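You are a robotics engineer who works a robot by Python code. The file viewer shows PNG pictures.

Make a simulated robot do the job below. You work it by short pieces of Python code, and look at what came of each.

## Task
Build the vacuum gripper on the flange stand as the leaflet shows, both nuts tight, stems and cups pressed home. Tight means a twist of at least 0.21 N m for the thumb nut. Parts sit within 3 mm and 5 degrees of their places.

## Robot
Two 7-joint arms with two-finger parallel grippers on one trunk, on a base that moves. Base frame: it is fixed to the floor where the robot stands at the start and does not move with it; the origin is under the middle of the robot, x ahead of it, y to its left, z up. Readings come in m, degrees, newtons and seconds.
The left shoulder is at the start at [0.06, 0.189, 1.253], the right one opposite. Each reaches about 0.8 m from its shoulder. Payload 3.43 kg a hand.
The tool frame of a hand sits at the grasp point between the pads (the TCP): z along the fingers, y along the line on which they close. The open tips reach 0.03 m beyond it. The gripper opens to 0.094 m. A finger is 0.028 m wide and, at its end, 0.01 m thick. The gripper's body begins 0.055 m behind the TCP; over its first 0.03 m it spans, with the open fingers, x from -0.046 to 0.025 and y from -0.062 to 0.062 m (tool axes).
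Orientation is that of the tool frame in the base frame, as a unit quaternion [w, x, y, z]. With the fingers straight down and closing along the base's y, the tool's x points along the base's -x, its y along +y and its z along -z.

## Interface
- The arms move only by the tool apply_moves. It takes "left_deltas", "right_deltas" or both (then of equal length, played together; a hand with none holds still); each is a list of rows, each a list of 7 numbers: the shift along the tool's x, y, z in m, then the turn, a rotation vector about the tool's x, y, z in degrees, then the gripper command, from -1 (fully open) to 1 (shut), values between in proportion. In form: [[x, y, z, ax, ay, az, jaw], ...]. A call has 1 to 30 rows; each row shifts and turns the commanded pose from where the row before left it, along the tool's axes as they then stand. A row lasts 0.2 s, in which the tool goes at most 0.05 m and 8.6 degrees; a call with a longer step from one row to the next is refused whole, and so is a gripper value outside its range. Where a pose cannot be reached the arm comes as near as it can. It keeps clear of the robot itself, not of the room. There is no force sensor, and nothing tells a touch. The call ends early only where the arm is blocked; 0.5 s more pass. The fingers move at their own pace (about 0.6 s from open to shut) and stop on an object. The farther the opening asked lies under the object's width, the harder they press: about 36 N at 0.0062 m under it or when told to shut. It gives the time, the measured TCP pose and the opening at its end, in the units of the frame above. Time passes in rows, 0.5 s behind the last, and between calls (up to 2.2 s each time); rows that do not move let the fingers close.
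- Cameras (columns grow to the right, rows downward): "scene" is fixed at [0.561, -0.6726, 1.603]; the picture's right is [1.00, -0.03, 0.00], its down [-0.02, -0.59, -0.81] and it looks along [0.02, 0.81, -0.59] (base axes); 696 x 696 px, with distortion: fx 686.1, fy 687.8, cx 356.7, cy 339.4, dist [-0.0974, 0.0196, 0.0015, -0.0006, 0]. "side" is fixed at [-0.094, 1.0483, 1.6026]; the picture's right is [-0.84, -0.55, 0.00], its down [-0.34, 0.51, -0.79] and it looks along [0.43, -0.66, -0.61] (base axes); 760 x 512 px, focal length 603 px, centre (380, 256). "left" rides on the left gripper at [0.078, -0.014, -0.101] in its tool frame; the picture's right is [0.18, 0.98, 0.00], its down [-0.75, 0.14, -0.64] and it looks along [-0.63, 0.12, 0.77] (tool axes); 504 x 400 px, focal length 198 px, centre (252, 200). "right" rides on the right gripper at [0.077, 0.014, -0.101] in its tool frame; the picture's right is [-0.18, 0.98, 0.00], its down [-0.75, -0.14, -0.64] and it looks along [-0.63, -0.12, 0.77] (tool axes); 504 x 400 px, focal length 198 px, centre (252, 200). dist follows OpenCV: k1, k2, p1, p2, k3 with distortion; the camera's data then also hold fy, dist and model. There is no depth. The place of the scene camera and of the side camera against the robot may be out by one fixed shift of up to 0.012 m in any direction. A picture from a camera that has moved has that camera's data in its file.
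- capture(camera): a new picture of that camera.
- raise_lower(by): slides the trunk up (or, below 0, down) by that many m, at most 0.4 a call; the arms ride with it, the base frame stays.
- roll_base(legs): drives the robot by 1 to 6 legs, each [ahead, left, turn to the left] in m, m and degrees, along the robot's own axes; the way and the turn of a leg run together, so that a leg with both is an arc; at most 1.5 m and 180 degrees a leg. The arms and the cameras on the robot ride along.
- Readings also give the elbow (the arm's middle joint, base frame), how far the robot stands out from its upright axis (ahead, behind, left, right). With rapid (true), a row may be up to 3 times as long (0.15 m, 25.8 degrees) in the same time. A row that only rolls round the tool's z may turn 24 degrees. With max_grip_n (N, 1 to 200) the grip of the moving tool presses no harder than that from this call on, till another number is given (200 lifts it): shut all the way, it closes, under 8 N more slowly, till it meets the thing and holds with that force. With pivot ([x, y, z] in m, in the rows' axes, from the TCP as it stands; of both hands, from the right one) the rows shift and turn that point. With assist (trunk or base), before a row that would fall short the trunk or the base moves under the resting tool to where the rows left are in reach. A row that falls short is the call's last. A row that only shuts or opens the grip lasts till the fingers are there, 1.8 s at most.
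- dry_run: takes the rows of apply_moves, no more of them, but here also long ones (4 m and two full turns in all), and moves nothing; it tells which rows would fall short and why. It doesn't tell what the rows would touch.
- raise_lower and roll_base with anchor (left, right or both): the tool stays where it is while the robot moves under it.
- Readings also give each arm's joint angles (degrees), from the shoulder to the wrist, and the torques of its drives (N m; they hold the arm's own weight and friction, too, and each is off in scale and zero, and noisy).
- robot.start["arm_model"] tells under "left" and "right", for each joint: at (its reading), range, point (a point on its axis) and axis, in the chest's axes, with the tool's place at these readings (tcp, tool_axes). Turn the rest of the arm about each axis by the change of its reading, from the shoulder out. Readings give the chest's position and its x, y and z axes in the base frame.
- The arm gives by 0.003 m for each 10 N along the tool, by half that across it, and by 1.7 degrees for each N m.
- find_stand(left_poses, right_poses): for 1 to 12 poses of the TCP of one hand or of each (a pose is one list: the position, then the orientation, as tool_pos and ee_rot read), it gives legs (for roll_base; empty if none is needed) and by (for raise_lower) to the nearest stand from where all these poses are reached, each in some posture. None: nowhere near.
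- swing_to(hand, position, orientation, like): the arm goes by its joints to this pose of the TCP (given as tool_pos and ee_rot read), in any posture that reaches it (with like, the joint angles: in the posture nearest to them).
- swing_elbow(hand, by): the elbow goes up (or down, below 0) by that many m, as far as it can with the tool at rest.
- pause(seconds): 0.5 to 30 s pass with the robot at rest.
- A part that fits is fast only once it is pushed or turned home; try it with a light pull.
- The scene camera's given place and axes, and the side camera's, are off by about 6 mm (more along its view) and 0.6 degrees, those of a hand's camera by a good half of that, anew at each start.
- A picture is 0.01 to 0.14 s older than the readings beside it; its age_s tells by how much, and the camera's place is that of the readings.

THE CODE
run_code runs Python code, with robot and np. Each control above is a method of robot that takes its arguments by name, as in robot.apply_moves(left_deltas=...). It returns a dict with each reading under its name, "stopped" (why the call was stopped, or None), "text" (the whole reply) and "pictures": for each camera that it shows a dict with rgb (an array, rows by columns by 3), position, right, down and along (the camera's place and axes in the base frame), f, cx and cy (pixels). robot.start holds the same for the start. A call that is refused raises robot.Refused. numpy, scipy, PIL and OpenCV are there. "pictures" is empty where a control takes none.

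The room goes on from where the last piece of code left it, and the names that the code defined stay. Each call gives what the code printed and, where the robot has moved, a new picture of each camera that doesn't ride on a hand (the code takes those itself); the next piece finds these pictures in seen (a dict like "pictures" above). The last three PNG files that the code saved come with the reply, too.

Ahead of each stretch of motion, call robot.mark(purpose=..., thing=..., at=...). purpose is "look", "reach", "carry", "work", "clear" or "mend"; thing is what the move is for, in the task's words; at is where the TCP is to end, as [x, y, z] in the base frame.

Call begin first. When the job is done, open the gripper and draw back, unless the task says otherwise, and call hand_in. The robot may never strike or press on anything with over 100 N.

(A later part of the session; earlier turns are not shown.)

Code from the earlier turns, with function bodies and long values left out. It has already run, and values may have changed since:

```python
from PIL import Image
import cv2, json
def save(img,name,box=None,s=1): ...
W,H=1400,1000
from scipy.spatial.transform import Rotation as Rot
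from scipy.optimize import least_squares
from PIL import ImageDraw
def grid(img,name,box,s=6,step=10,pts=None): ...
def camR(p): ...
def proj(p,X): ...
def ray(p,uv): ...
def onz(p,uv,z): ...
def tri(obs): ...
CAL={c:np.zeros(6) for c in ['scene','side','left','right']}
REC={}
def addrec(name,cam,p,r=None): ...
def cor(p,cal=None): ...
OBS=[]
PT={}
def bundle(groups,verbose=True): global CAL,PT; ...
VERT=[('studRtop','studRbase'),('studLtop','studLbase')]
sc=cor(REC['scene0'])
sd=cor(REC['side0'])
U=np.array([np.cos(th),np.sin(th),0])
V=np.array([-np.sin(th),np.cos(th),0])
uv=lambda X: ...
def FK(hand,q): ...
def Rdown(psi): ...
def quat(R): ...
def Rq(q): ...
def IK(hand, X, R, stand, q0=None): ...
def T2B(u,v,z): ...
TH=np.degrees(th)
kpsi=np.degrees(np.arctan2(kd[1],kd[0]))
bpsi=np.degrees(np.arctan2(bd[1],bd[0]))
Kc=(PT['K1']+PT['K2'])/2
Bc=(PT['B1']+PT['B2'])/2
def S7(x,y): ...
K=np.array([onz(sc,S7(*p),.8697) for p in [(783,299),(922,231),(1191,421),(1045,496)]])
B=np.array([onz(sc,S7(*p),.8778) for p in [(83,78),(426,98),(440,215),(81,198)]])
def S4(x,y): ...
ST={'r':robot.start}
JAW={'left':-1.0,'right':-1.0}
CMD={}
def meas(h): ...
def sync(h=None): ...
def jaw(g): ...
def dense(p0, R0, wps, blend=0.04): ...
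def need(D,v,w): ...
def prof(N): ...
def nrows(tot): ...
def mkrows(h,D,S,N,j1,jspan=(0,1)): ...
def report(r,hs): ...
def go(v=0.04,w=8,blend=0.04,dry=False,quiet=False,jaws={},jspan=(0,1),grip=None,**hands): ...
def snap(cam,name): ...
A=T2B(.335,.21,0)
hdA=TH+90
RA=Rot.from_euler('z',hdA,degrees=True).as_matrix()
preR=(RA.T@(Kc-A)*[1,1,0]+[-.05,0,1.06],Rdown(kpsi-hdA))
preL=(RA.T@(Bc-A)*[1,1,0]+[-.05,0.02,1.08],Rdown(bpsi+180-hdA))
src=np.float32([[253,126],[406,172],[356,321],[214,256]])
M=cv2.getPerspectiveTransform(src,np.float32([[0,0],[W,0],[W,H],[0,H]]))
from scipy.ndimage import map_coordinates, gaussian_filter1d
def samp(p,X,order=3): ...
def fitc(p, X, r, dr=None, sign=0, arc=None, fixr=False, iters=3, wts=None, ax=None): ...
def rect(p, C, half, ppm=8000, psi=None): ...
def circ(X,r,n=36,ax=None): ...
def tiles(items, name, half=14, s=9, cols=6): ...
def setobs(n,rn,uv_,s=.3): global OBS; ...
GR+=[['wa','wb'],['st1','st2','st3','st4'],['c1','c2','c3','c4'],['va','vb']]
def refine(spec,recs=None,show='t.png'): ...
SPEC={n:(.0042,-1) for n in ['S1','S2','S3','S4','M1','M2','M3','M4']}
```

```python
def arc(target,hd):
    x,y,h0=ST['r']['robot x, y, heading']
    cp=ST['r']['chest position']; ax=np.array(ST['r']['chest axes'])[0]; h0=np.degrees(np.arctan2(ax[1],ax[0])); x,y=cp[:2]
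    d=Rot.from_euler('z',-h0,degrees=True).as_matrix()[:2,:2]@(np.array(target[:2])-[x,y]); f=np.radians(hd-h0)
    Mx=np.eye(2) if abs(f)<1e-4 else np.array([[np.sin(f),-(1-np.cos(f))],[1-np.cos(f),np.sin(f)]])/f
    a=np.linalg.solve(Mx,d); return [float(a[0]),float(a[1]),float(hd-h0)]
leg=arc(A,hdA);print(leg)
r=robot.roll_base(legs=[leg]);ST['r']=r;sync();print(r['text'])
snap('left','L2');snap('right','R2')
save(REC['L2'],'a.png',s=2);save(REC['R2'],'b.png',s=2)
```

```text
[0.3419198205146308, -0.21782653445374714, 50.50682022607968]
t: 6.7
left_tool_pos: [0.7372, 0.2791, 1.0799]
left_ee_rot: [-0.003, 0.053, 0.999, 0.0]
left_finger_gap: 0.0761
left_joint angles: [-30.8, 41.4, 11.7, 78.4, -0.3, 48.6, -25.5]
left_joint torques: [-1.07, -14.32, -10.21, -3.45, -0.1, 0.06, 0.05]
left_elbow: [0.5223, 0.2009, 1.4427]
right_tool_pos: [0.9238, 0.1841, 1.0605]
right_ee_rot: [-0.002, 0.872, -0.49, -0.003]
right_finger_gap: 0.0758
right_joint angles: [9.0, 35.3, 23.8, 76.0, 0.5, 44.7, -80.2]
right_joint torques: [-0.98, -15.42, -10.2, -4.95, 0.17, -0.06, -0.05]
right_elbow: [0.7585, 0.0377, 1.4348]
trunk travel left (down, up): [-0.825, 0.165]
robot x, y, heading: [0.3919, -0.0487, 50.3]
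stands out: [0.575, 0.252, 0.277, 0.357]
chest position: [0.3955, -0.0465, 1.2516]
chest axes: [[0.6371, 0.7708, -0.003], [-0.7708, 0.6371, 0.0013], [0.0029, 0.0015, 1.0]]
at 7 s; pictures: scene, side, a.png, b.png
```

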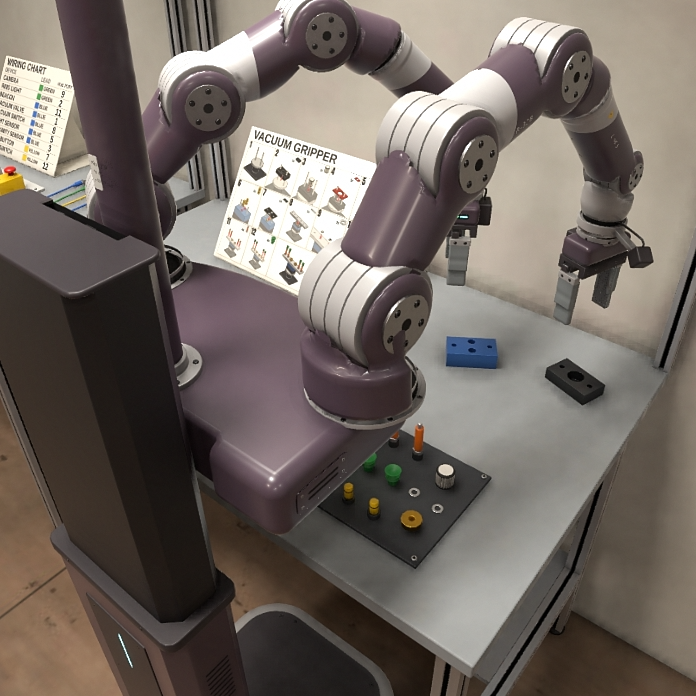

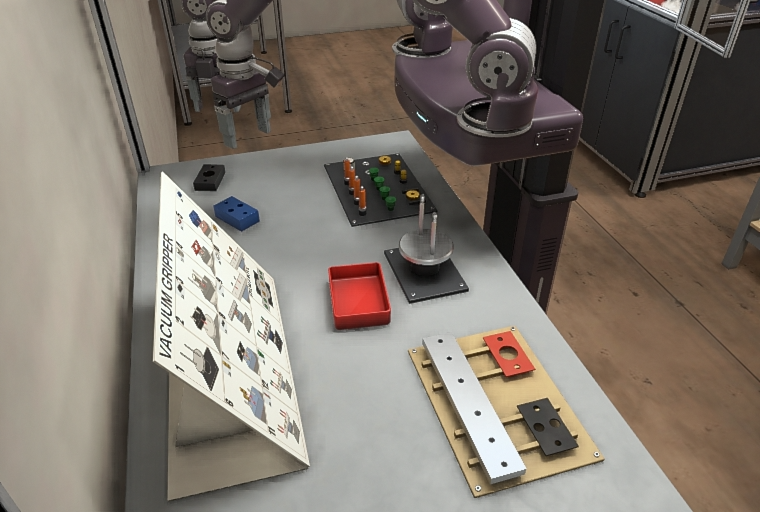

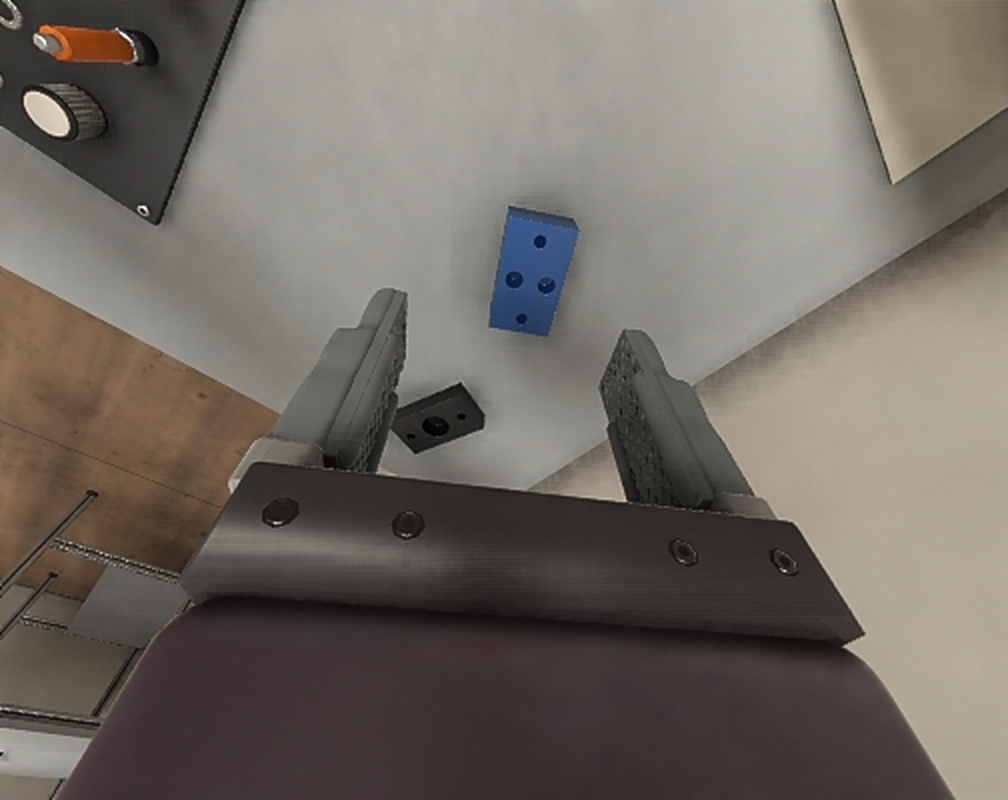

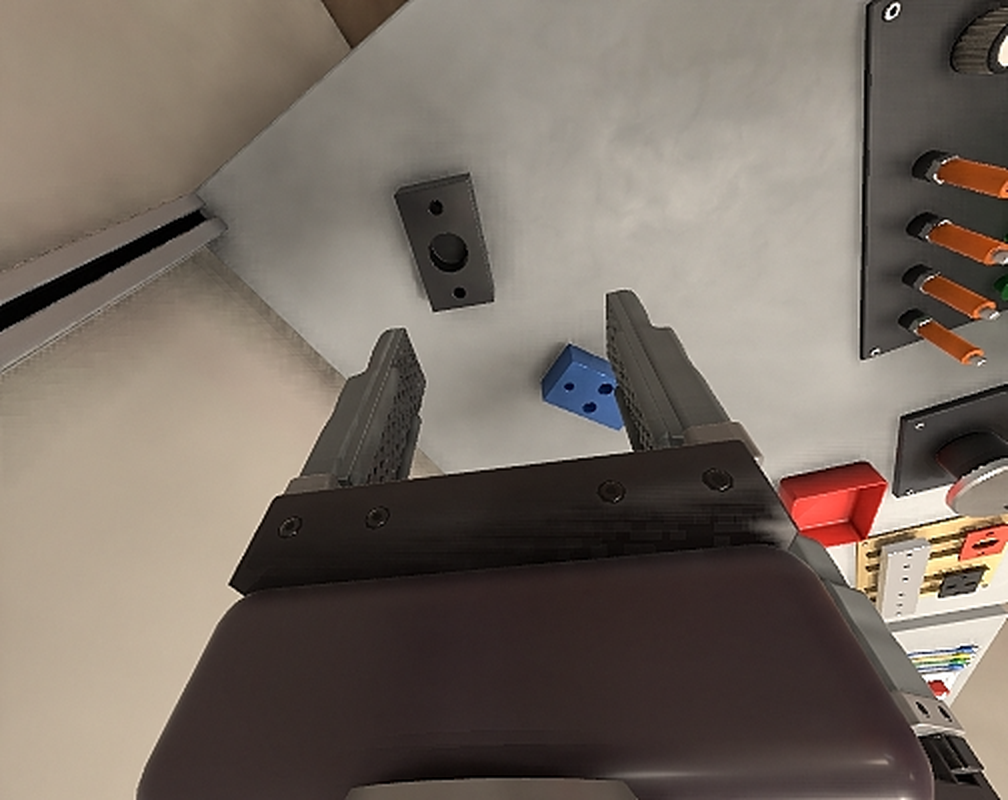

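```python
def auto(rn,names,spec=None,tol=2.5,show='t.png',sig=.25,add=True):
    spec=spec or SPEC; p=cor(REC[rn]); items=[]
    for n in names:
        r,sg=spec[n]; c0=proj(p,PT[n])
        if not(3<c0[0]<p['rgb'].shape[1]-3 and 3<c0[1]<p['rgb'].shape[0]-3): print(n,'out'); continue
        X,rr,e=fitc(p,PT[n],r,dr=max(.6*r,.002) if r<.01 else .003,sign=sg); X,rr,e=fitc(p,X,r,sign=sg)
        c=proj(p,X); ok=np.linalg.norm(c-c0)<tol and abs(rr-r)<.25*r
        print(rn,n,'dpx',np.round(c-c0,2),'dmm',np.round((X-PT[n])[:2]*1000,2),'r',round(rr*1000,2),'e',round(e,2),ok)
        if ok and add: setobs(n,rn,c,sig)
        items.append((p,c,proj(p,circ(X,rr,16)),f'{n} {rn}'))
    return items
for n in ['S1','S2','S3','S4','M1','M2','M3','M4']: SPEC[n]=(.0036,-1)
it=auto('L2',['B1','B2','Bn','Bf','K1','K2','Kc','M3'])+auto('R2',['K1','K2','Kc','B2','Bf','M3','M4','S3','S4'])
tiles(it,'t.png',half=14,s=7,cols=6)
bundle(GR)
for n in ['B1','B2','K1','K2','Kc','M1','studRbase']: print(n,PT[n])
snap('scene','sc2')
M=cv2.getPerspectiveTransform(src,np.float32([[0,0],[W,0],[W,H],[0,H]]))
save(cv2.warpPerspective(REC['sc2']['rgb'],M,(W,H),flags=cv2.INTER_CUBIC),'leaf2.png')
```

```text
L2 B1 dpx [ 0.46 -0.19] dmm [-0.32  0.64] r 4.56 e 0.06 True
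L2 B2 dpx [ 0.31 -0.14] dmm [-0.29  0.49] r 4.57 e 0.11 True
L2 Bn dpx [ 0.44 -0.24] dmm [-0.43  0.64] r 6.77 e 0.07 True
L2 Bf dpx [ 0.48 -0.28] dmm [-0.52  0.69] r 6.78 e 0.13 True
L2 K1 dpx [ 0.47 -0.18] dmm [-0.57  0.96] r 4.21 e 0.12 True
L2 K2 dpx [ 0.56 -0.23] dmm [-0.8   1.26] r 4.26 e 0.17 True
L2 Kc dpx [ 0.3 -0.5] dmm [-1.5   0.68] r 14.15 e 0.24 True
L2 M3 dpx [0.15 0.36] dmm [ 0.5  -0.02] r 3.65 e 0.13 True
R2 K1 dpx [0.02 1.42] dmm [-0.71  2.29] r 4.61 e 0.08 True
R2 K2 dpx [0.01 2.32] dmm [-0.75  2.86] r 4.68 e 0.12 True
R2 Kc dpx [0.22 1.67] dmm [-0.96  2.26] r 14.51 e 0.14 True
R2 B2 dpx [-0.22  0.68] dmm [-0.34  1.58] r 4.34 e 0.11 True
R2 Bf dpx [-0.37  0.71] dmm [-0.21  1.86] r 6.61 e 0.19 True
M3 out
R2 M4 dpx [-1.46  1.16] dmm [0.17 2.79] r 3.66 e 0.16 True
R2 S3 dpx [-0.94 -0.12] dmm [2.24 0.47] r 2.21 e 0.33 False
R2 S4 dpx [-0.62  0.17] dmm [0.78 1.06] r 3.49 e 0.27 True
scene [  1.2461  -1.0798 -10.9065] [-0.0588 -0.6047 -0.3137]
side [ 7.7666 -7.4488  7.3196] [-0.262  -0.8375 -0.2573]
left [-1.5311 -2.5775  4.1931] [0.0541 0.005  0.0584]
right [-2.0153  0.2836 -8.0912] [-0.3642  0.1008 -0.0952]
rms 0.5292578819234327
B1 [0.7535 0.3068 0.8796]
B2 [0.8168 0.3    0.8796]
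K1 [0.9378 0.2509 0.8714]
K2 [0.9712 0.1963 0.8714]
Kc [0.9546 0.2235 0.8714]
M1 [0.4438 0.0362 0.858 ]
studRbase [0.3723 0.2123 0.9206]
at 7 s; pictures: t.png, leaf2.png
```

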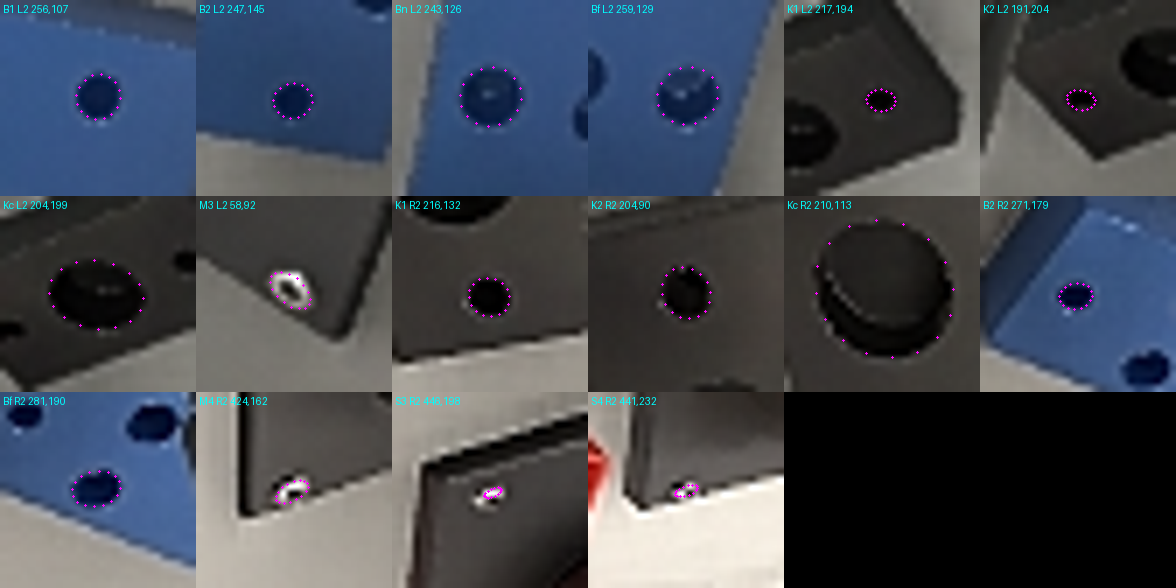

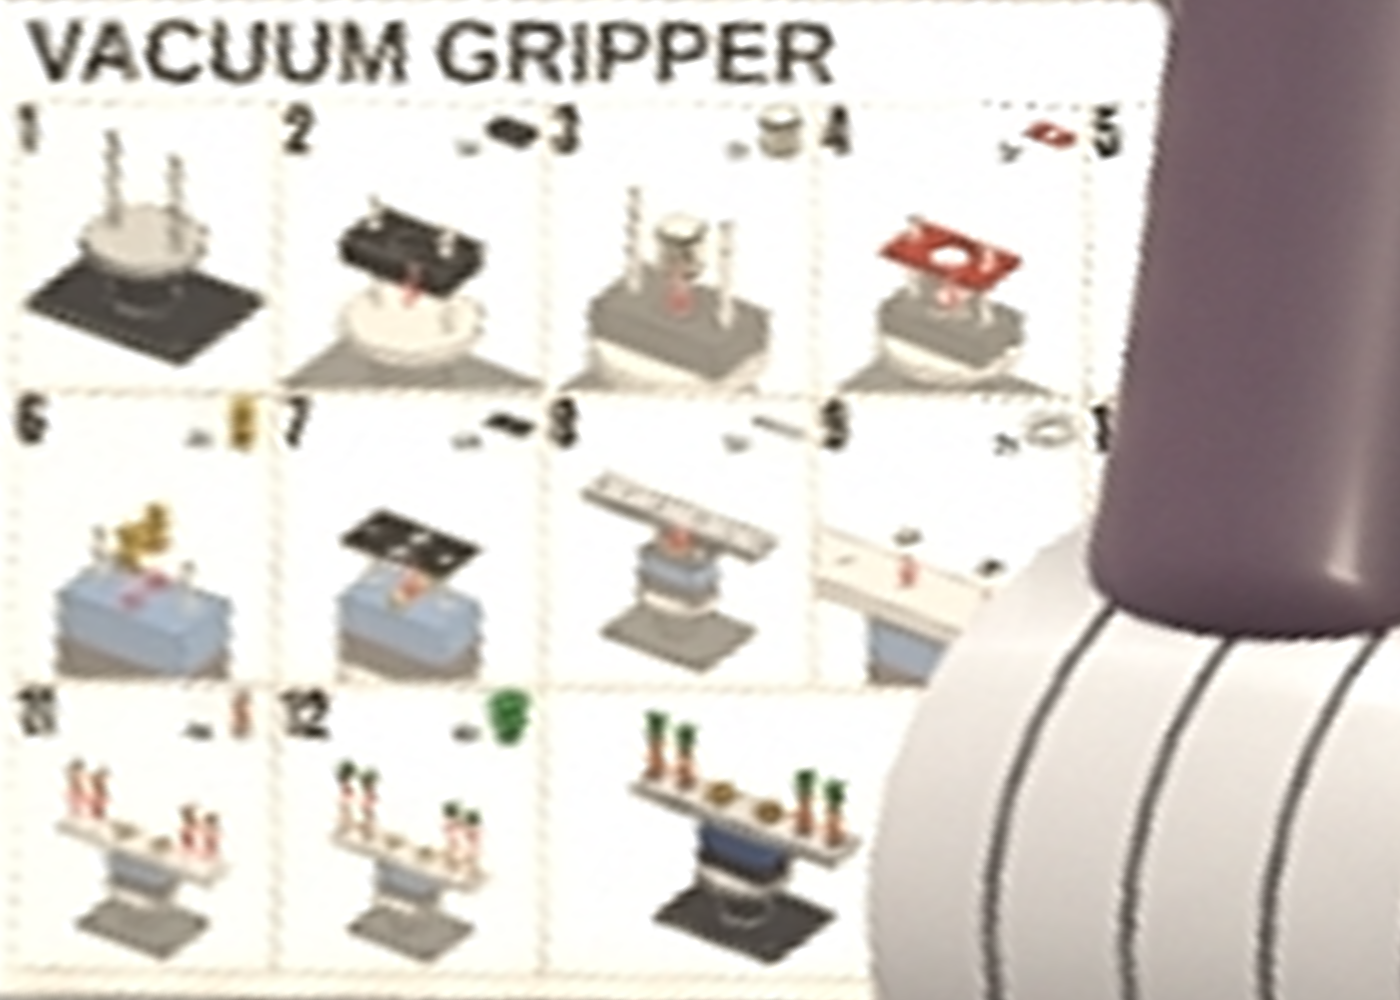

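```python
from scipy.sparse import lil_matrix
DLT={}
def cor(p,cal=None,dl=None):
    d=(cal or CAL)[p['cam']]+(DLT.get(p['name'],0) if dl is None else dl); R=camR(p); q=dict(p)
    q['position']=p['position']+R@d[:3]; R2=R@Rot.from_rotvec(d[3:]).as_matrix()
    q['right'],q['down'],q['along']=R2.T; return q
SIGP,SIGR=0.0003,np.radians(0.06)
DIST=[('K1','K2',.064),('B1','B2',.064),('studLbase','studRbase',.064)]
def bundle(groups=None,verbose=True):
    groups=groups or GR
    names=sorted({o[0] for o in OBS}); cams=list(CAL)
    for n in names:
        if n not in PT: PT[n]=tri([(cor(REC[o[1]]),o[2]) for o in OBS if o[0]==n])[0]
    byrec={}
    for o in OBS: byrec.setdefault(o[1],[]).append(o)
    hr=[rn for rn in byrec if REC[rn]['cam'] in('left','right')]
    x=np.concatenate([CAL[c] for c in cams]+[DLT.get(rn,np.zeros(6)) for rn in hr]+[PT[n] for n in names])
    o1=24; o2=24+6*len(hr); idx={n:o2+3*i for i,n in enumerate(names)}; nx=len(x)
    rows=[];rhs=[]
    def lin(co,b,s):
        a=np.zeros(nx)
        for i,c in co: a[i]+=c
        rows.append(a/s); rhs.append(b/s)
    for i,c in enumerate(cams):
        s=[.008,.008,.012,.01,.01,.01] if c in('scene','side') else [.003,.003,.005,.005,.005,.005]
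        for k in range(6): lin([(6*i+k,1)],0,s[k])
    for i in range(len(hr)):
        for k in range(6): lin([(o1+6*i+k,1)],0,SIGP if k<3 else SIGR)
    for g in groups:
        g=[n for n in g if n in idx]
        for n in g: lin([(idx[n]+2,1)]+[(idx[m]+2,-1/len(g)) for m in g],0,.0001)
    for a,b in VERT:
        if a in idx and b in idx:
            for k in(0,1): lin([(idx[a]+k,1),(idx[b]+k,-1)],0,.0001)
    for a,b,dz in globals().get('DZ',[]):
        if a in idx and b in idx: lin([(idx[a]+2,1),(idx[b]+2,-1)],dz,.0002)
    Al,bl=np.array(rows),np.array(rhs)
    for it in range(8):
        J=[Al];r=[Al@x-bl];allr={}
        for rn,os in byrec.items():
            p=REC[rn]; ci=6*cams.index(p['cam']); d=x[ci:ci+6].copy(); hi=o1+6*hr.index(rn) if rn in hr else None
            if hi is not None: d+=x[hi:hi+6]
            X=np.array([x[idx[o[0]]:idx[o[0]]+3] for o in os]); sg=np.array([o[3] for o in os])[:,None]
            f=lambda d,X:proj(cor(p,{p['cam']:d},0),X)
            f0=f(d,X); e=(f0-np.array([o[2] for o in os])); allr[rn]=e
            w=1/sg/np.sqrt(1+(np.linalg.norm(e,axis=1)[:,None]/sg/2)**2) if it>0 else 1/sg
            Jr=np.zeros((len(os),2,nx))
            for k in range(6):
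                dd=d.copy();dd[k]+=1e-6; g=(f(dd,X)-f0)/1e-6*w; Jr[:,:,ci+k]=g
                if hi is not None: Jr[:,:,hi+k]=g
            for k in range(3):
                g=(f(d,X+np.eye(3)[k]*1e-6)-f0)/1e-6*w
                for j,o in enumerate(os): Jr[j,:,idx[o[0]]+k]=g[j]
            J.append(Jr.reshape(-1,nx)); r.append((e*w).ravel())
        for a,b,L in DIST:
            if a in idx and b in idx:
                dv=x[idx[a]:idx[a]+3]-x[idx[b]:idx[b]+3]; n=np.linalg.norm(dv); j=np.zeros((1,nx)); j[0,idx[a]:idx[a]+3]=dv/n/.0002; j[0,idx[b]:idx[b]+3]=-dv/n/.0002
                J.append(j); r.append([(n-L)/.0002])
        J=np.vstack(J);r=np.concatenate(r); Hh=J.T@J+np.eye(nx)*1e-2; x=x-np.linalg.solve(Hh,J.T@r)
    C=np.linalg.inv(Hh); sd_=np.sqrt(np.diag(C))
    for i,c in enumerate(cams): CAL[c]=x[6*i:6*i+6].copy()
    for i,rn in enumerate(hr): DLT[rn]=x[o1+6*i:o1+6*i+6].copy()
    global SD,RES
    SD={n:sd_[idx[n]:idx[n]+3]*1000 for n in names}; RES={(o[0],rn):allr[rn][j] for rn,os in byrec.items() for j,o in enumerate(os)}
    for n in names: PT[n]=x[idx[n]:idx[n]+3].copy()
    if verbose:
        for i,c in enumerate(cams):
            if c in('left','right'): print(c,np.round(CAL[c][:3]*1000,2),np.round(np.degrees(CAL[c][3:]),2),'sd',np.round(sd_[6*i:6*i+3]*1000,2))
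        D=np.array([DLT[k] for k in hr]); print('rms',round(np.sqrt(np.mean(r**2)),2),'pose noise',np.round(np.sqrt((D**2).mean(0))*[1e3,1e3,1e3,57.3,57.3,57.3],2))
bundle()
def axis(a,b): d=PT[b]-PT[a]; return (PT[a]+PT[b])/2,np.degrees(np.arctan2(d[1],d[0]))
Kc,kpsi=axis('K1','K2');Bc,bpsi=axis('B1','B2');print(Kc,kpsi,Bc,bpsi)
Z=lambda X,z:np.array([X[0],X[1],z])
go(left=[(Z(Bc,.99),Rdown(bpsi+180)),(Z(Bc,.935),Rdown(bpsi+180))],right=[(Z(Kc,.99),Rdown(kpsi)),(Z(Kc,.935),Rdown(kpsi))],v=.03)
snap('left','L3');snap('right','R3')
it=auto('L3',['B1','B2','Bn','Bf'],tol=6)+auto('R3',['K1','K2','Kc'],tol=6)
tiles(it,'t.png',half=24,s=5,cols=4)
bundle();Kc,kpsi=axis('K1','K2');Bc,bpsi=axis('B1','B2');print(Kc,kpsi,Bc,bpsi)
save(REC['L3'],'a.png',s=2);save(REC['R3'],'b.png',s=2)
```

```text
left [-1.39 -2.74  4.35] [ 0.11 -0.04  0.09] sd [0.67 1.74 2.02]
right [-2.11  0.34 -7.24] [-0.28  0.15 -0.04] sd [1.01 1.74 2.1 ]
rms 0.4 pose noise [0.07 0.05 0.07 0.01 0.02 0.03]
[0.9542 0.2234 0.8706] -58.58658906140509 [0.785  0.3035 0.8788] -6.170618771511934
t=8.8 left pos [0.785  0.3055 0.9345] err mm [ 0.02  2.01 -0.5 ] deg [0.12 0.11 0.21] gap 0.0761 q [-30.0, 70.1, 9.0, 54.4, -0.1, 46.3, -26.4] tq [-0.59, -16.76, -10.67, -3.32, 0.0, 0.03, -0.03]
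t=8.8 right pos [0.9536 0.2246 0.9347] err mm [-0.59  1.15 -0.3 ] deg [ 0.1  -0.06 -0.08] gap 0.0758 q [7.8, 61.5, 20.1, 55.7, 0.0, 42.5, -78.8] tq [-0.98, -17.96, -10.32, -4.73, 0.12, -0.07, -0.02]
L3 B1 dpx [-1.41  0.3 ] dmm [ 0.3  -1.02] r 4.78 e 0.52 True
L3 B2 dpx [-0.22 -0.16] dmm [-0.16 -0.22] r 3.71 e 0.28 True
L3 Bn dpx [-7.2   0.14] dmm [ 0.59 -6.02] r 7.98 e 0.58 False
L3 Bf dpx [0.69 1.77] dmm [1.62 0.81] r 5.33 e 0.4 True
R3 K1 dpx [-0.79  0.42] dmm [0.56 0.76] r 4.76 e 0.08 True
R3 K2 dpx [-0.94  0.64] dmm [0.55 0.75] r 4.83 e 0.11 True
R3 Kc dpx [-0.85  0.54] dmm [0.54 0.78] r 14.69 e 0.13 True
left [-1.06 -2.7   4.05] [ 0.07 -0.08  0.1 ] sd [0.63 1.71 1.99]
right [-1.57 -0.08 -7.99] [-0.34  0.07 -0.04] sd [0.89 1.72 2.04]
rms 0.43 pose noise [0.12 0.05 0.08 0.01 0.03 0.03]
[0.9545 0.2233 0.8709] -58.62853931297475 [0.7851 0.3033 0.879 ] -5.758962229575697
at 9 s; pictures: scene, side, t.png, a.png, b.png
```

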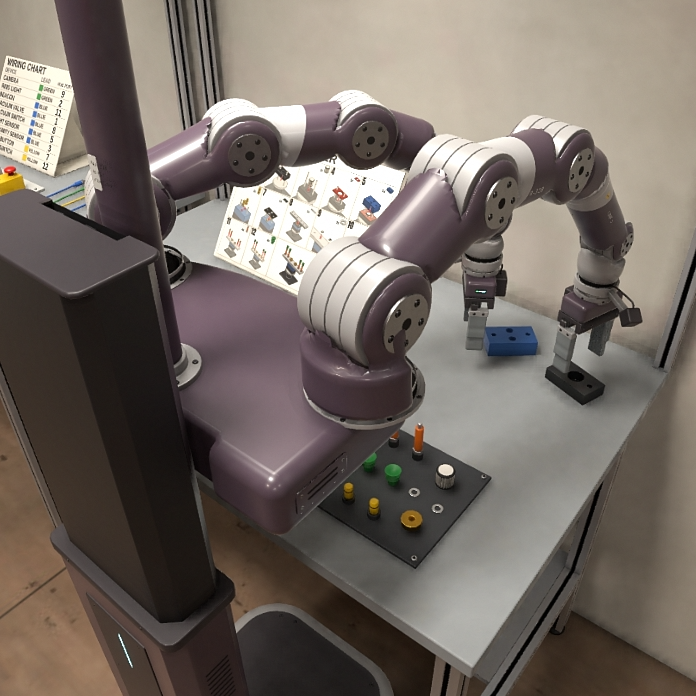

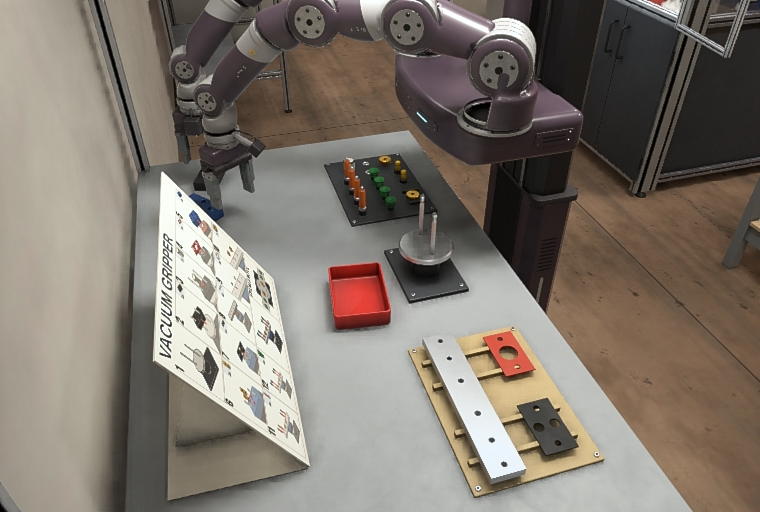

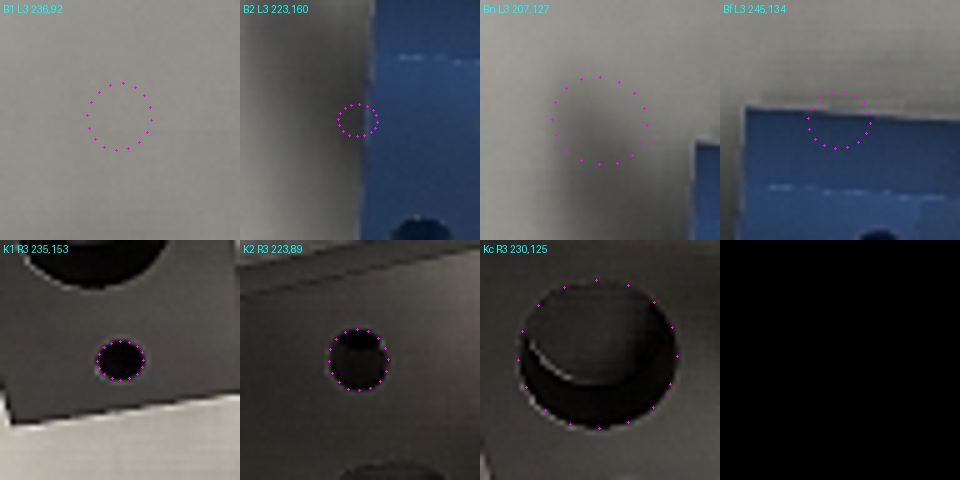

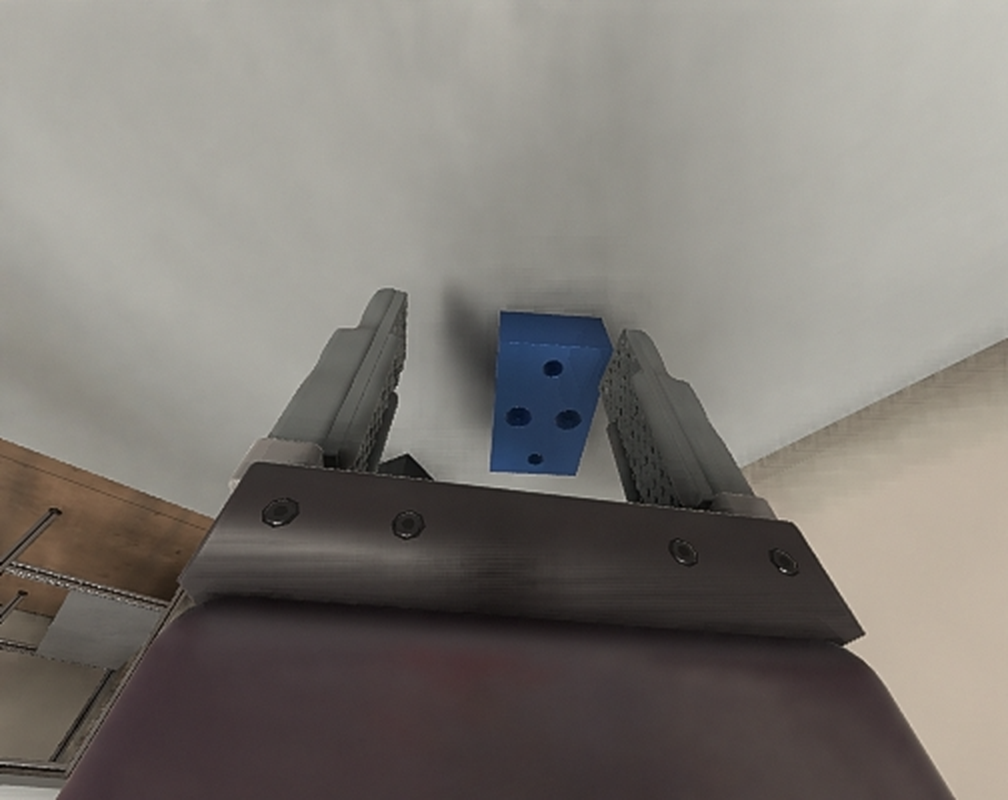

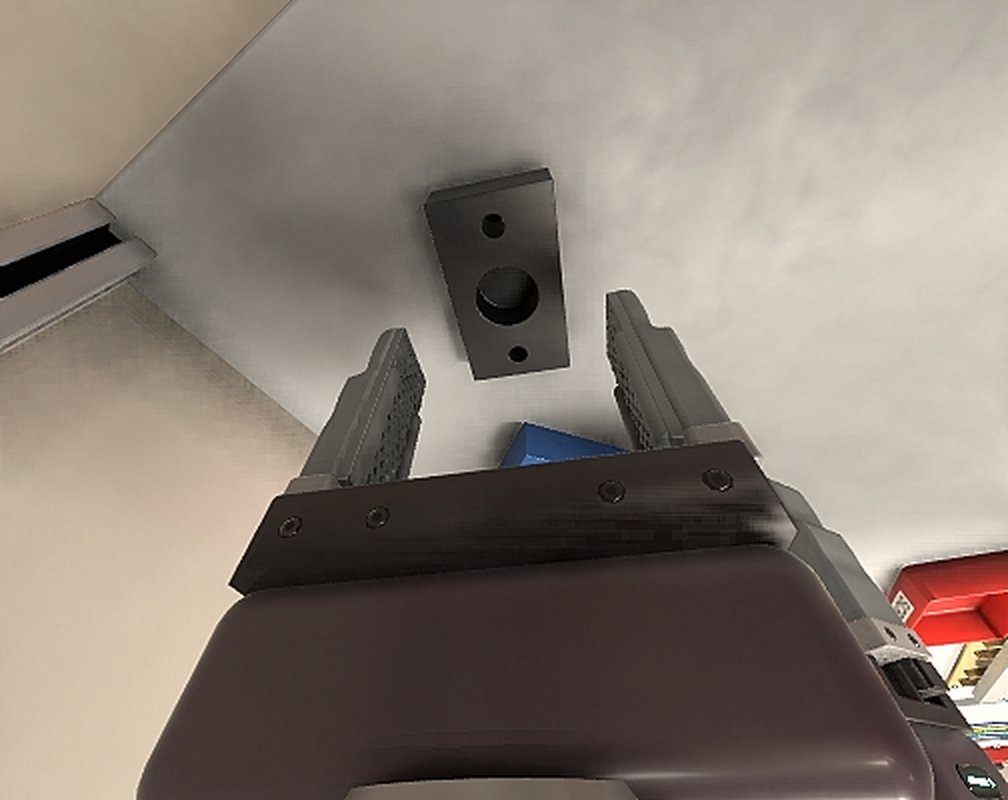

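```python
OBS=[o for o in OBS if o[1]!='L3']; DLT.pop('L3',None); bundle()
snap('left','L3b');snap('scene','sc3')
for rn in ['L3','L3b']:
    p=cor(REC[rn]); out={}
    for n,px in dict(B1=(553,368),B2=(535,459),Bn=(518,416),Bf=(568,419)).items():
        X,rr,e=fitc(p,onz(p,np.array(px)/2,PT['B1'][2]),SPEC[n][0],sign=1); out[n]=X; print(rn,n,X,rr,e)
        if rn=='L3b': PT[n+'x']=X; SPEC[n+'x']=SPEC[n]; setobs(n+'x',rn,proj(p,X),.25)
it=auto('sc3',['B1x','B2x','Bnx','Bfx'])
GR[3]+=['B1x','B2x','Bnx','Bfx'];DIST.append(('B1x','B2x',.064));bundle()
Kc,kpsi=axis('K1','K2');Bc,bpsi=axis('B1x','B2x');print(Kc,kpsi,Bc,bpsi,uv(Bc))
go(dry=True,left=[(Z(Bc,.935),Rdown(bpsi+180)),(Z(Bc,.892),Rdown(bpsi+180))])
def stand():
    cp=ST['r']['chest position']; ax=np.array(ST['r']['chest axes'])[0]; return (cp[0],cp[1],np.degrees(np.arctan2(ax[1],ax[0])),cp[2])
print(IK('left',Z(Bc,.892),Rdown(bpsi+180),stand()),IK('right',Z(Bc,.892),Rdown(bpsi),stand()))
grid(REC['sc3'],'a.png',(440,270,640,420),5)
```

```text
left [-1.27 -2.74  4.24] [ 0.09 -0.03  0.09] sd [0.66 1.74 2.  ]
right [-1.68  0.1  -7.62] [-0.33  0.1  -0.07] sd [0.95 1.72 2.07]
rms 0.4 pose noise [0.11 0.04 0.06 0.01 0.02 0.03]
L3 B1 [0.8145 0.3282 0.8789] 0.004616086952292881 0.07855387396680417
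L3 B2 [0.8788 0.3282 0.8789] 0.004459132973284189 0.11541731510265407
L3 Bn [0.847  0.3151 0.8789] 0.006724139692263544 0.1835302774440598
L3 Bf [0.8467 0.3414 0.8789] 0.006841493744164715 0.12836697223272098
L3b B1 [0.8114 0.3259 0.8789] 0.0047840058948580635 0.22767193545730932
L3b B2 [0.8748 0.3268 0.8789] 0.004300914626281968 0.22253682596831692
L3b Bn [0.8421 0.3136 0.8789] 0.007600741989921272 0.7692638367067084
L3b Bf [0.8434 0.3408 0.8789] 0.00721594295651262 0.7167662973905121
sc3 B1x dpx [-0.46 -0.11] dmm [-0.79  0.35] r 5.24 e 0.29 True
sc3 B2x dpx [0.9  1.54] dmm [ 0.65 -4.8 ] r 3.94 e 0.3 True
sc3 Bnx dpx [ 2.14 -0.84] dmm [4.41 2.48] r 8.61 e 0.36 True
sc3 Bfx dpx [-0.01  0.37] dmm [-0.23 -1.17] r 5.63 e 1.05 True
left [-1.35 -2.85  4.09] [ 0.06 -0.02  0.09] sd [0.65 1.72 1.99]
right [-1.94  0.17 -7.66] [-0.33  0.11 -0.08] sd [0.92 1.72 2.05]
rms 0.42 pose noise [0.11 0.04 0.06 0.01 0.03 0.03]
[0.9546 0.2238 0.8708] -58.581138028867606 [0.8432 0.3263 0.8789] 0.7541965556607695 [0.4432 0.7881 0.8789]
4 left hand would fall short: row 2, 3 (row 2: joint 6 at its end (1 is at the shoulder); short by 0.018 m and 2.0 degrees; no clear posture reaches the last pose from here; it does with the base 0.1 m ahead and 0.0 to the left; it does with the tool turned by [21.0, -21.0, 0.0] degrees about the base axes; with assist the robot looks for a place from which the rows are in reach)
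(np.float64(20.752419337651823), array([-29.954 ,  96.4511, -12.2973,  38.9925,   0.0511,  52.    , -19.7324])) (np.float64(0.0008122819424848893), array([  -8.9683,   76.1841,    6.2564,   56.2107,    0.0142,   41.4241, -121.3853]))
at 9 s; pictures: scene, side, a.png
```

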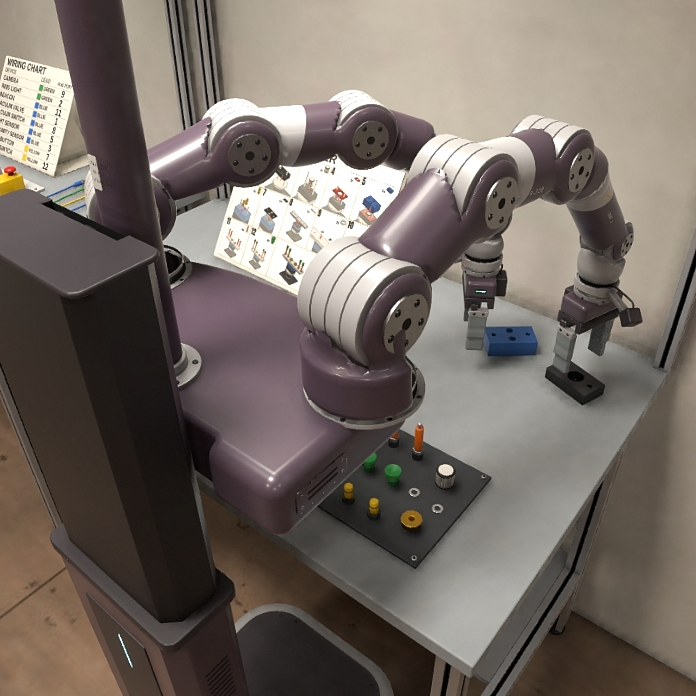

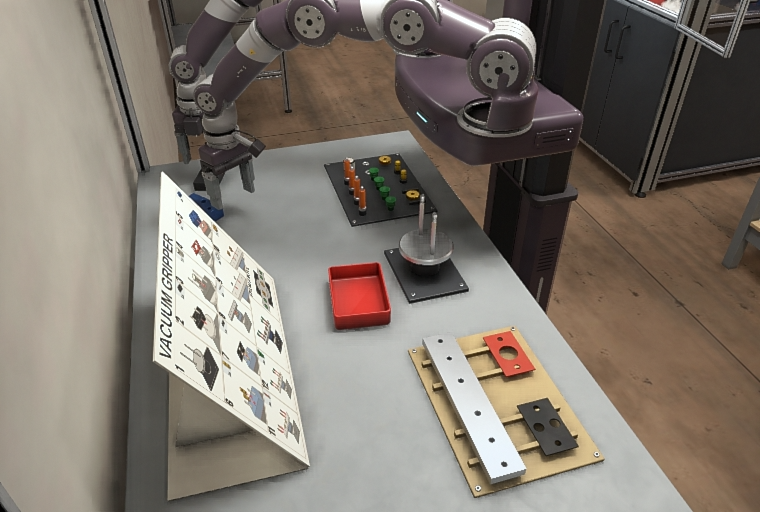

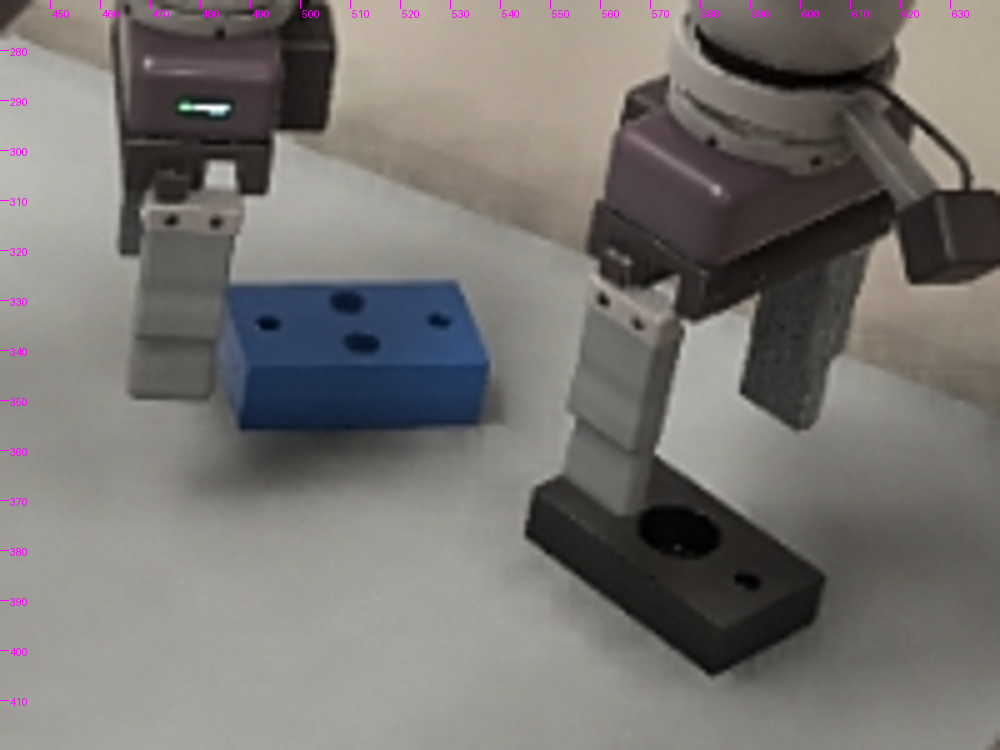

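```python
OBS=[o for o in OBS if not o[0].endswith('x')]; DLT.pop('L3b',None)
snap('left','L3c');snap('right','R3c')
for k in ['L3','L3b','L3c','R3','R3c']: print(k,REC[k]['position'],REC[k]['along'],REC[k]['age_s'])
tiles([(REC[k],(272,196),None,k) for k in ['L3','L3b','L3c']],'t.png',half=48,s=5)
print(robot.capture(camera='left')['text'])
```

```text
L3 [0.7072 0.2975 1.0376] [ 0.6396  0.0519 -0.7669] 0.028
L3b [0.7059 0.2968 1.035 ] [ 0.6401  0.0514 -0.7665] 0.025
L3c [0.7059 0.2968 1.035 ] [ 0.6401  0.0514 -0.7665] 0.025
R3 [0.982  0.1512 1.0352] [-0.2268  0.602  -0.7656] 0.034
R3c [0.982  0.1512 1.0352] [-0.2268  0.602  -0.7656] 0.034
taken
at 9 s; pictures: t.png
```

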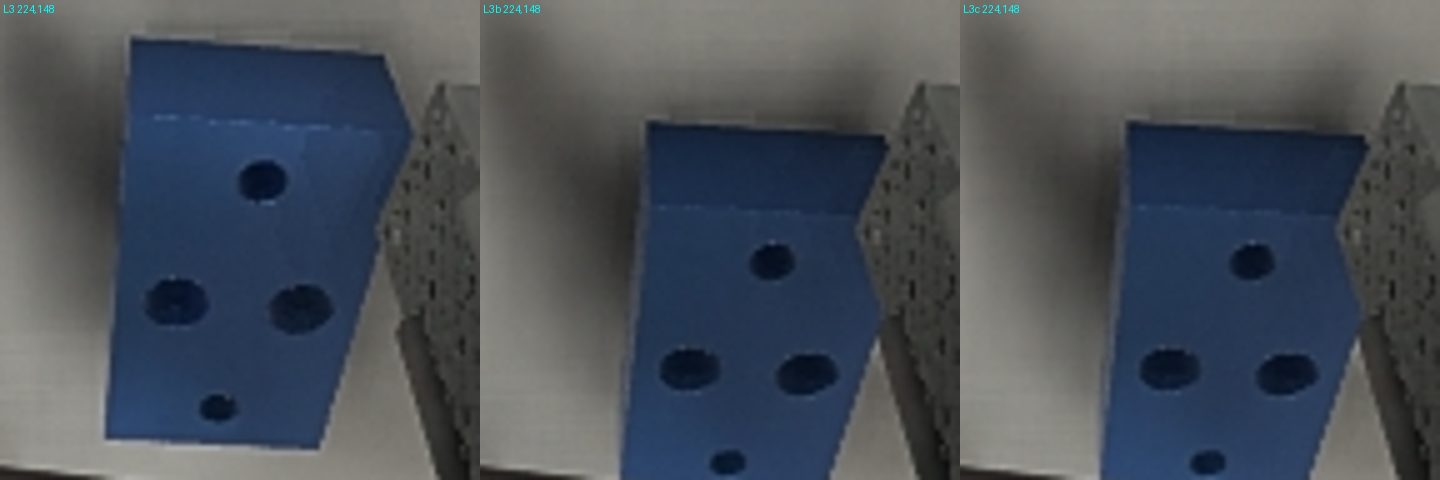

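```python
def snap(cam,name):
    last=None
    for i in range(6):
        p=robot.capture(camera=cam)['pictures'][cam]
        if cam in('scene','side') or (last is not None and np.allclose(last['position'],p['position'],atol=1e-5)): break
        last=p
    q=addrec(name,cam,p)
    if cam in('left','right'):
        # tool pose from the camera's nominal mount
        q['Rt']=camR(q)@MOUNT[cam][1].T; q['tcp']=q['position']-q['Rt']@MOUNT[cam][0]; q['gap']=ST['r'][cam+'_finger_gap']
    return q
MOUNT={}
for c in('left','right'):
    Rt=Rq(robot.start[c+'_ee_rot']); p=REC[c+'0']
    MOUNT[c]=(Rt.T@(p['position']-np.array(robot.start[c+'_tool_pos'])),Rt.T@camR(p)); print(c,MOUNT[c])
    for k in [c[0].upper()+'1',c[0].upper()+'2']:
        p=REC[k];Rt=Rq(p['quat']);print(k,Rt.T@(p['position']-p['tcp']),(Rt.T@camR(p)).ravel())
p=cor(REC['L3c'])
for n,px in dict(B1=(282.4,200.2),B2=(273.6,240.4),Bn=(265.8,221.8),Bf=(289.4,222.8)).items():
    X,rr,e=fitc(p,onz(p,px,PT['B1'][2]),SPEC[n][0],sign=1); print(n,X,rr,e)
    PT[n+'x']=X; setobs(n+'x','L3c',proj(p,X),.25)
it=auto('sc3',['B1x','B2x','Bnx','Bfx']);bundle()
Kc,kpsi=axis('K1','K2');Bc,bpsi=axis('B1x','B2x');print(Kc,kpsi,Bc,bpsi,uv(Bc))
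print(IK('left',Z(Bc,.892),Rdown(bpsi+180),stand()),IK('right',Z(Bc,.892),Rdown(bpsi),stand()))
print(robot.find_stand(left_poses=[[*map(float,Z(Bc,.892)),*quat(Rdown(bpsi+180))]])['text'])
```

```text
left (array([ 0.0769, -0.0145, -0.1012]), array([[ 0.1831, -0.7524, -0.6327],
       [ 0.9831,  0.14  ,  0.1181],
       [-0.0003, -0.6436,  0.7653]]))
L1 [ 0.0771 -0.0126 -0.1013] [ 0.1842 -0.7535 -0.6311  0.9829  0.1419  0.1174  0.0011 -0.6419  0.7668]
L2 [ 0.0772 -0.0138 -0.1008] [ 0.1844 -0.7528 -0.6319  0.9829  0.1403  0.1196 -0.0014 -0.6431  0.7658]
right (array([ 0.0763,  0.0138, -0.1   ]), array([[-0.1844, -0.7549, -0.6294],
       [ 0.9829, -0.1433, -0.1161],
       [-0.0026, -0.64  ,  0.7684]]))
R1 [ 0.0781  0.0135 -0.1001] [-0.1843 -0.7542 -0.6303  0.9829 -0.1421 -0.1173 -0.0011 -0.6411  0.7674]
R2 [ 0.076   0.0139 -0.0988] [-0.1842 -0.7536 -0.631   0.9829 -0.1416 -0.1178 -0.0006 -0.6419  0.7668]
B1 [0.8308 0.336  0.8789] 0.004548565240399252 0.07895248877185695
B2 [0.894  0.3365 0.8789] 0.004408979848457113 0.11806912093293397
Bn [0.8627 0.3233 0.8789] 0.0066181724537286235 0.16553202472405215
Bf [0.8623 0.3492 0.8789] 0.006697051952651234 0.18118447229407583
sc3 B1x dpx [-0.03 -0.75] dmm [0.37 2.35] r 4.34 e 0.12 True
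sc3 B2x dpx [ 0.52 -0.53] dmm [1.34 1.66] r 3.97 e 0.16 True
sc3 Bnx dpx [ 0.23 -0.6 ] dmm [0.81 1.87] r 6.52 e 0.13 True
sc3 Bfx dpx [ 0.36 -0.44] dmm [0.97 1.4 ] r 6.73 e 0.31 True
left [-1.08 -2.64  4.11] [ 0.1  -0.07  0.09] sd [0.65 1.72 1.99]
right [-1.41 -0.16 -7.83] [-0.34  0.07 -0.05] sd [0.91 1.72 2.05]
rms 0.41 pose noise [0.13 0.08 0.08 0.02 0.03 0.03]
[0.9543 0.2233 0.8705] -58.625759667694496 [0.8629 0.3367 0.8788] 0.47344578354980854 [0.4517 0.8086 0.8788]
(np.float64(33.505460032015236), array([-29.6815,  98.5023, -12.2955,  34.1746,   0.0496,  52.    , -20.2826])) (np.float64(0.00013808015851740927), array([  -7.7405,   80.2503,    6.5346,   45.6498,    0.0107,   47.6406, -122.3292]))
legs: [[0.225, -0.6, 0.0]]
by: 0.0
at 9 s; pictures: scene, side
```

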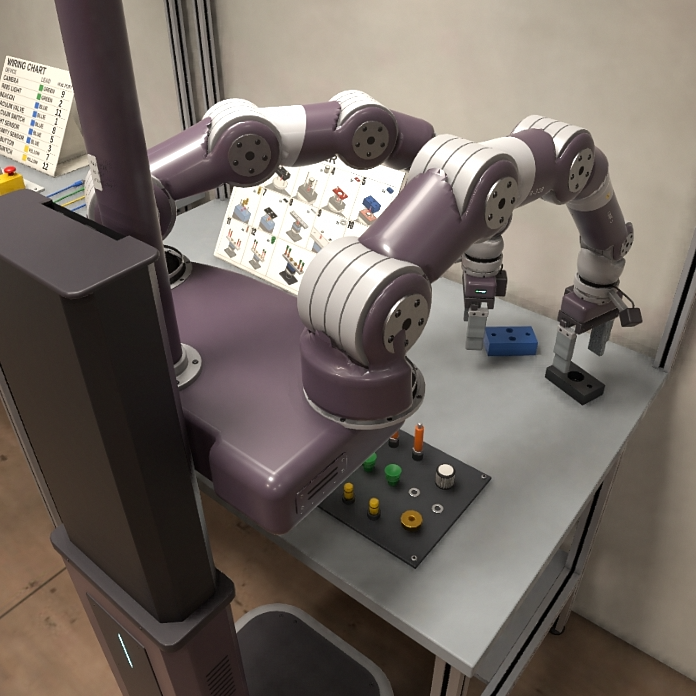

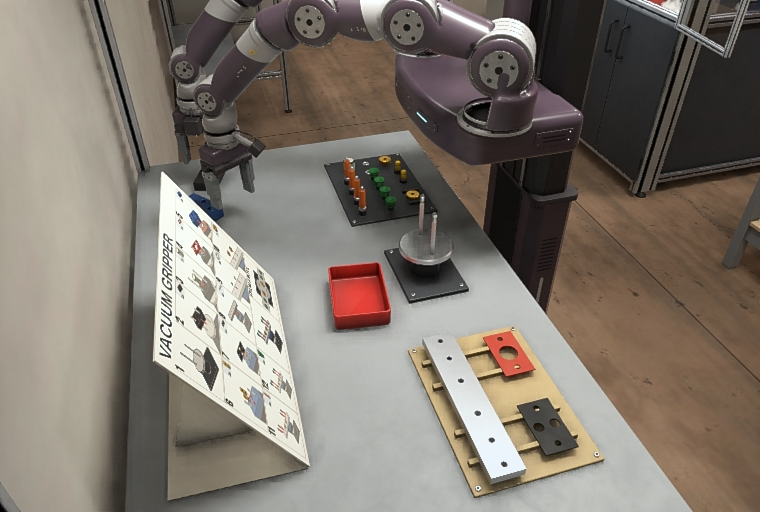

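```python
SIGP,SIGR=0.0007,np.radians(0.07)
bundle()
sc=cor(REC['scene0']); sd=cor(REC['side0'])
snap('side','sd3')
grid(REC['sd3'],'a.png',(380,20,620,320),4,step=20)
grid(REC['sc3'],'b.png',(30,380,440,696),3,step=20)
tiles([(REC[k],(202,232),None,k) for k in ['L3','L3b','L3c']],'t.png',half=14,s=12)
for a,b in [((232,590),(485,187)),((135,643),(577,188))]:
    X,e=tri([(sc,a),(sd,b)]);print(uv(X),e)
```

```text
left [-0.93 -2.68  4.03] [ 0.11 -0.11  0.12] sd [0.85 1.76 2.05]
right [-1.59 -0.11 -7.56] [-0.27  0.11  0.  ] sd [1.14 1.8  2.14]
rms 0.39 pose noise [0.31 0.21 0.25 0.01 0.02 0.03]
[0.4112 0.1395 0.8276] [-0.2355  0.0709 -0.4588 -0.085 ]
[ 0.3632 -0.0032  0.8301] [-14.8797   2.2031 -30.2856  -0.9696]
at 9 s; pictures: a.png, b.png, t.png
```

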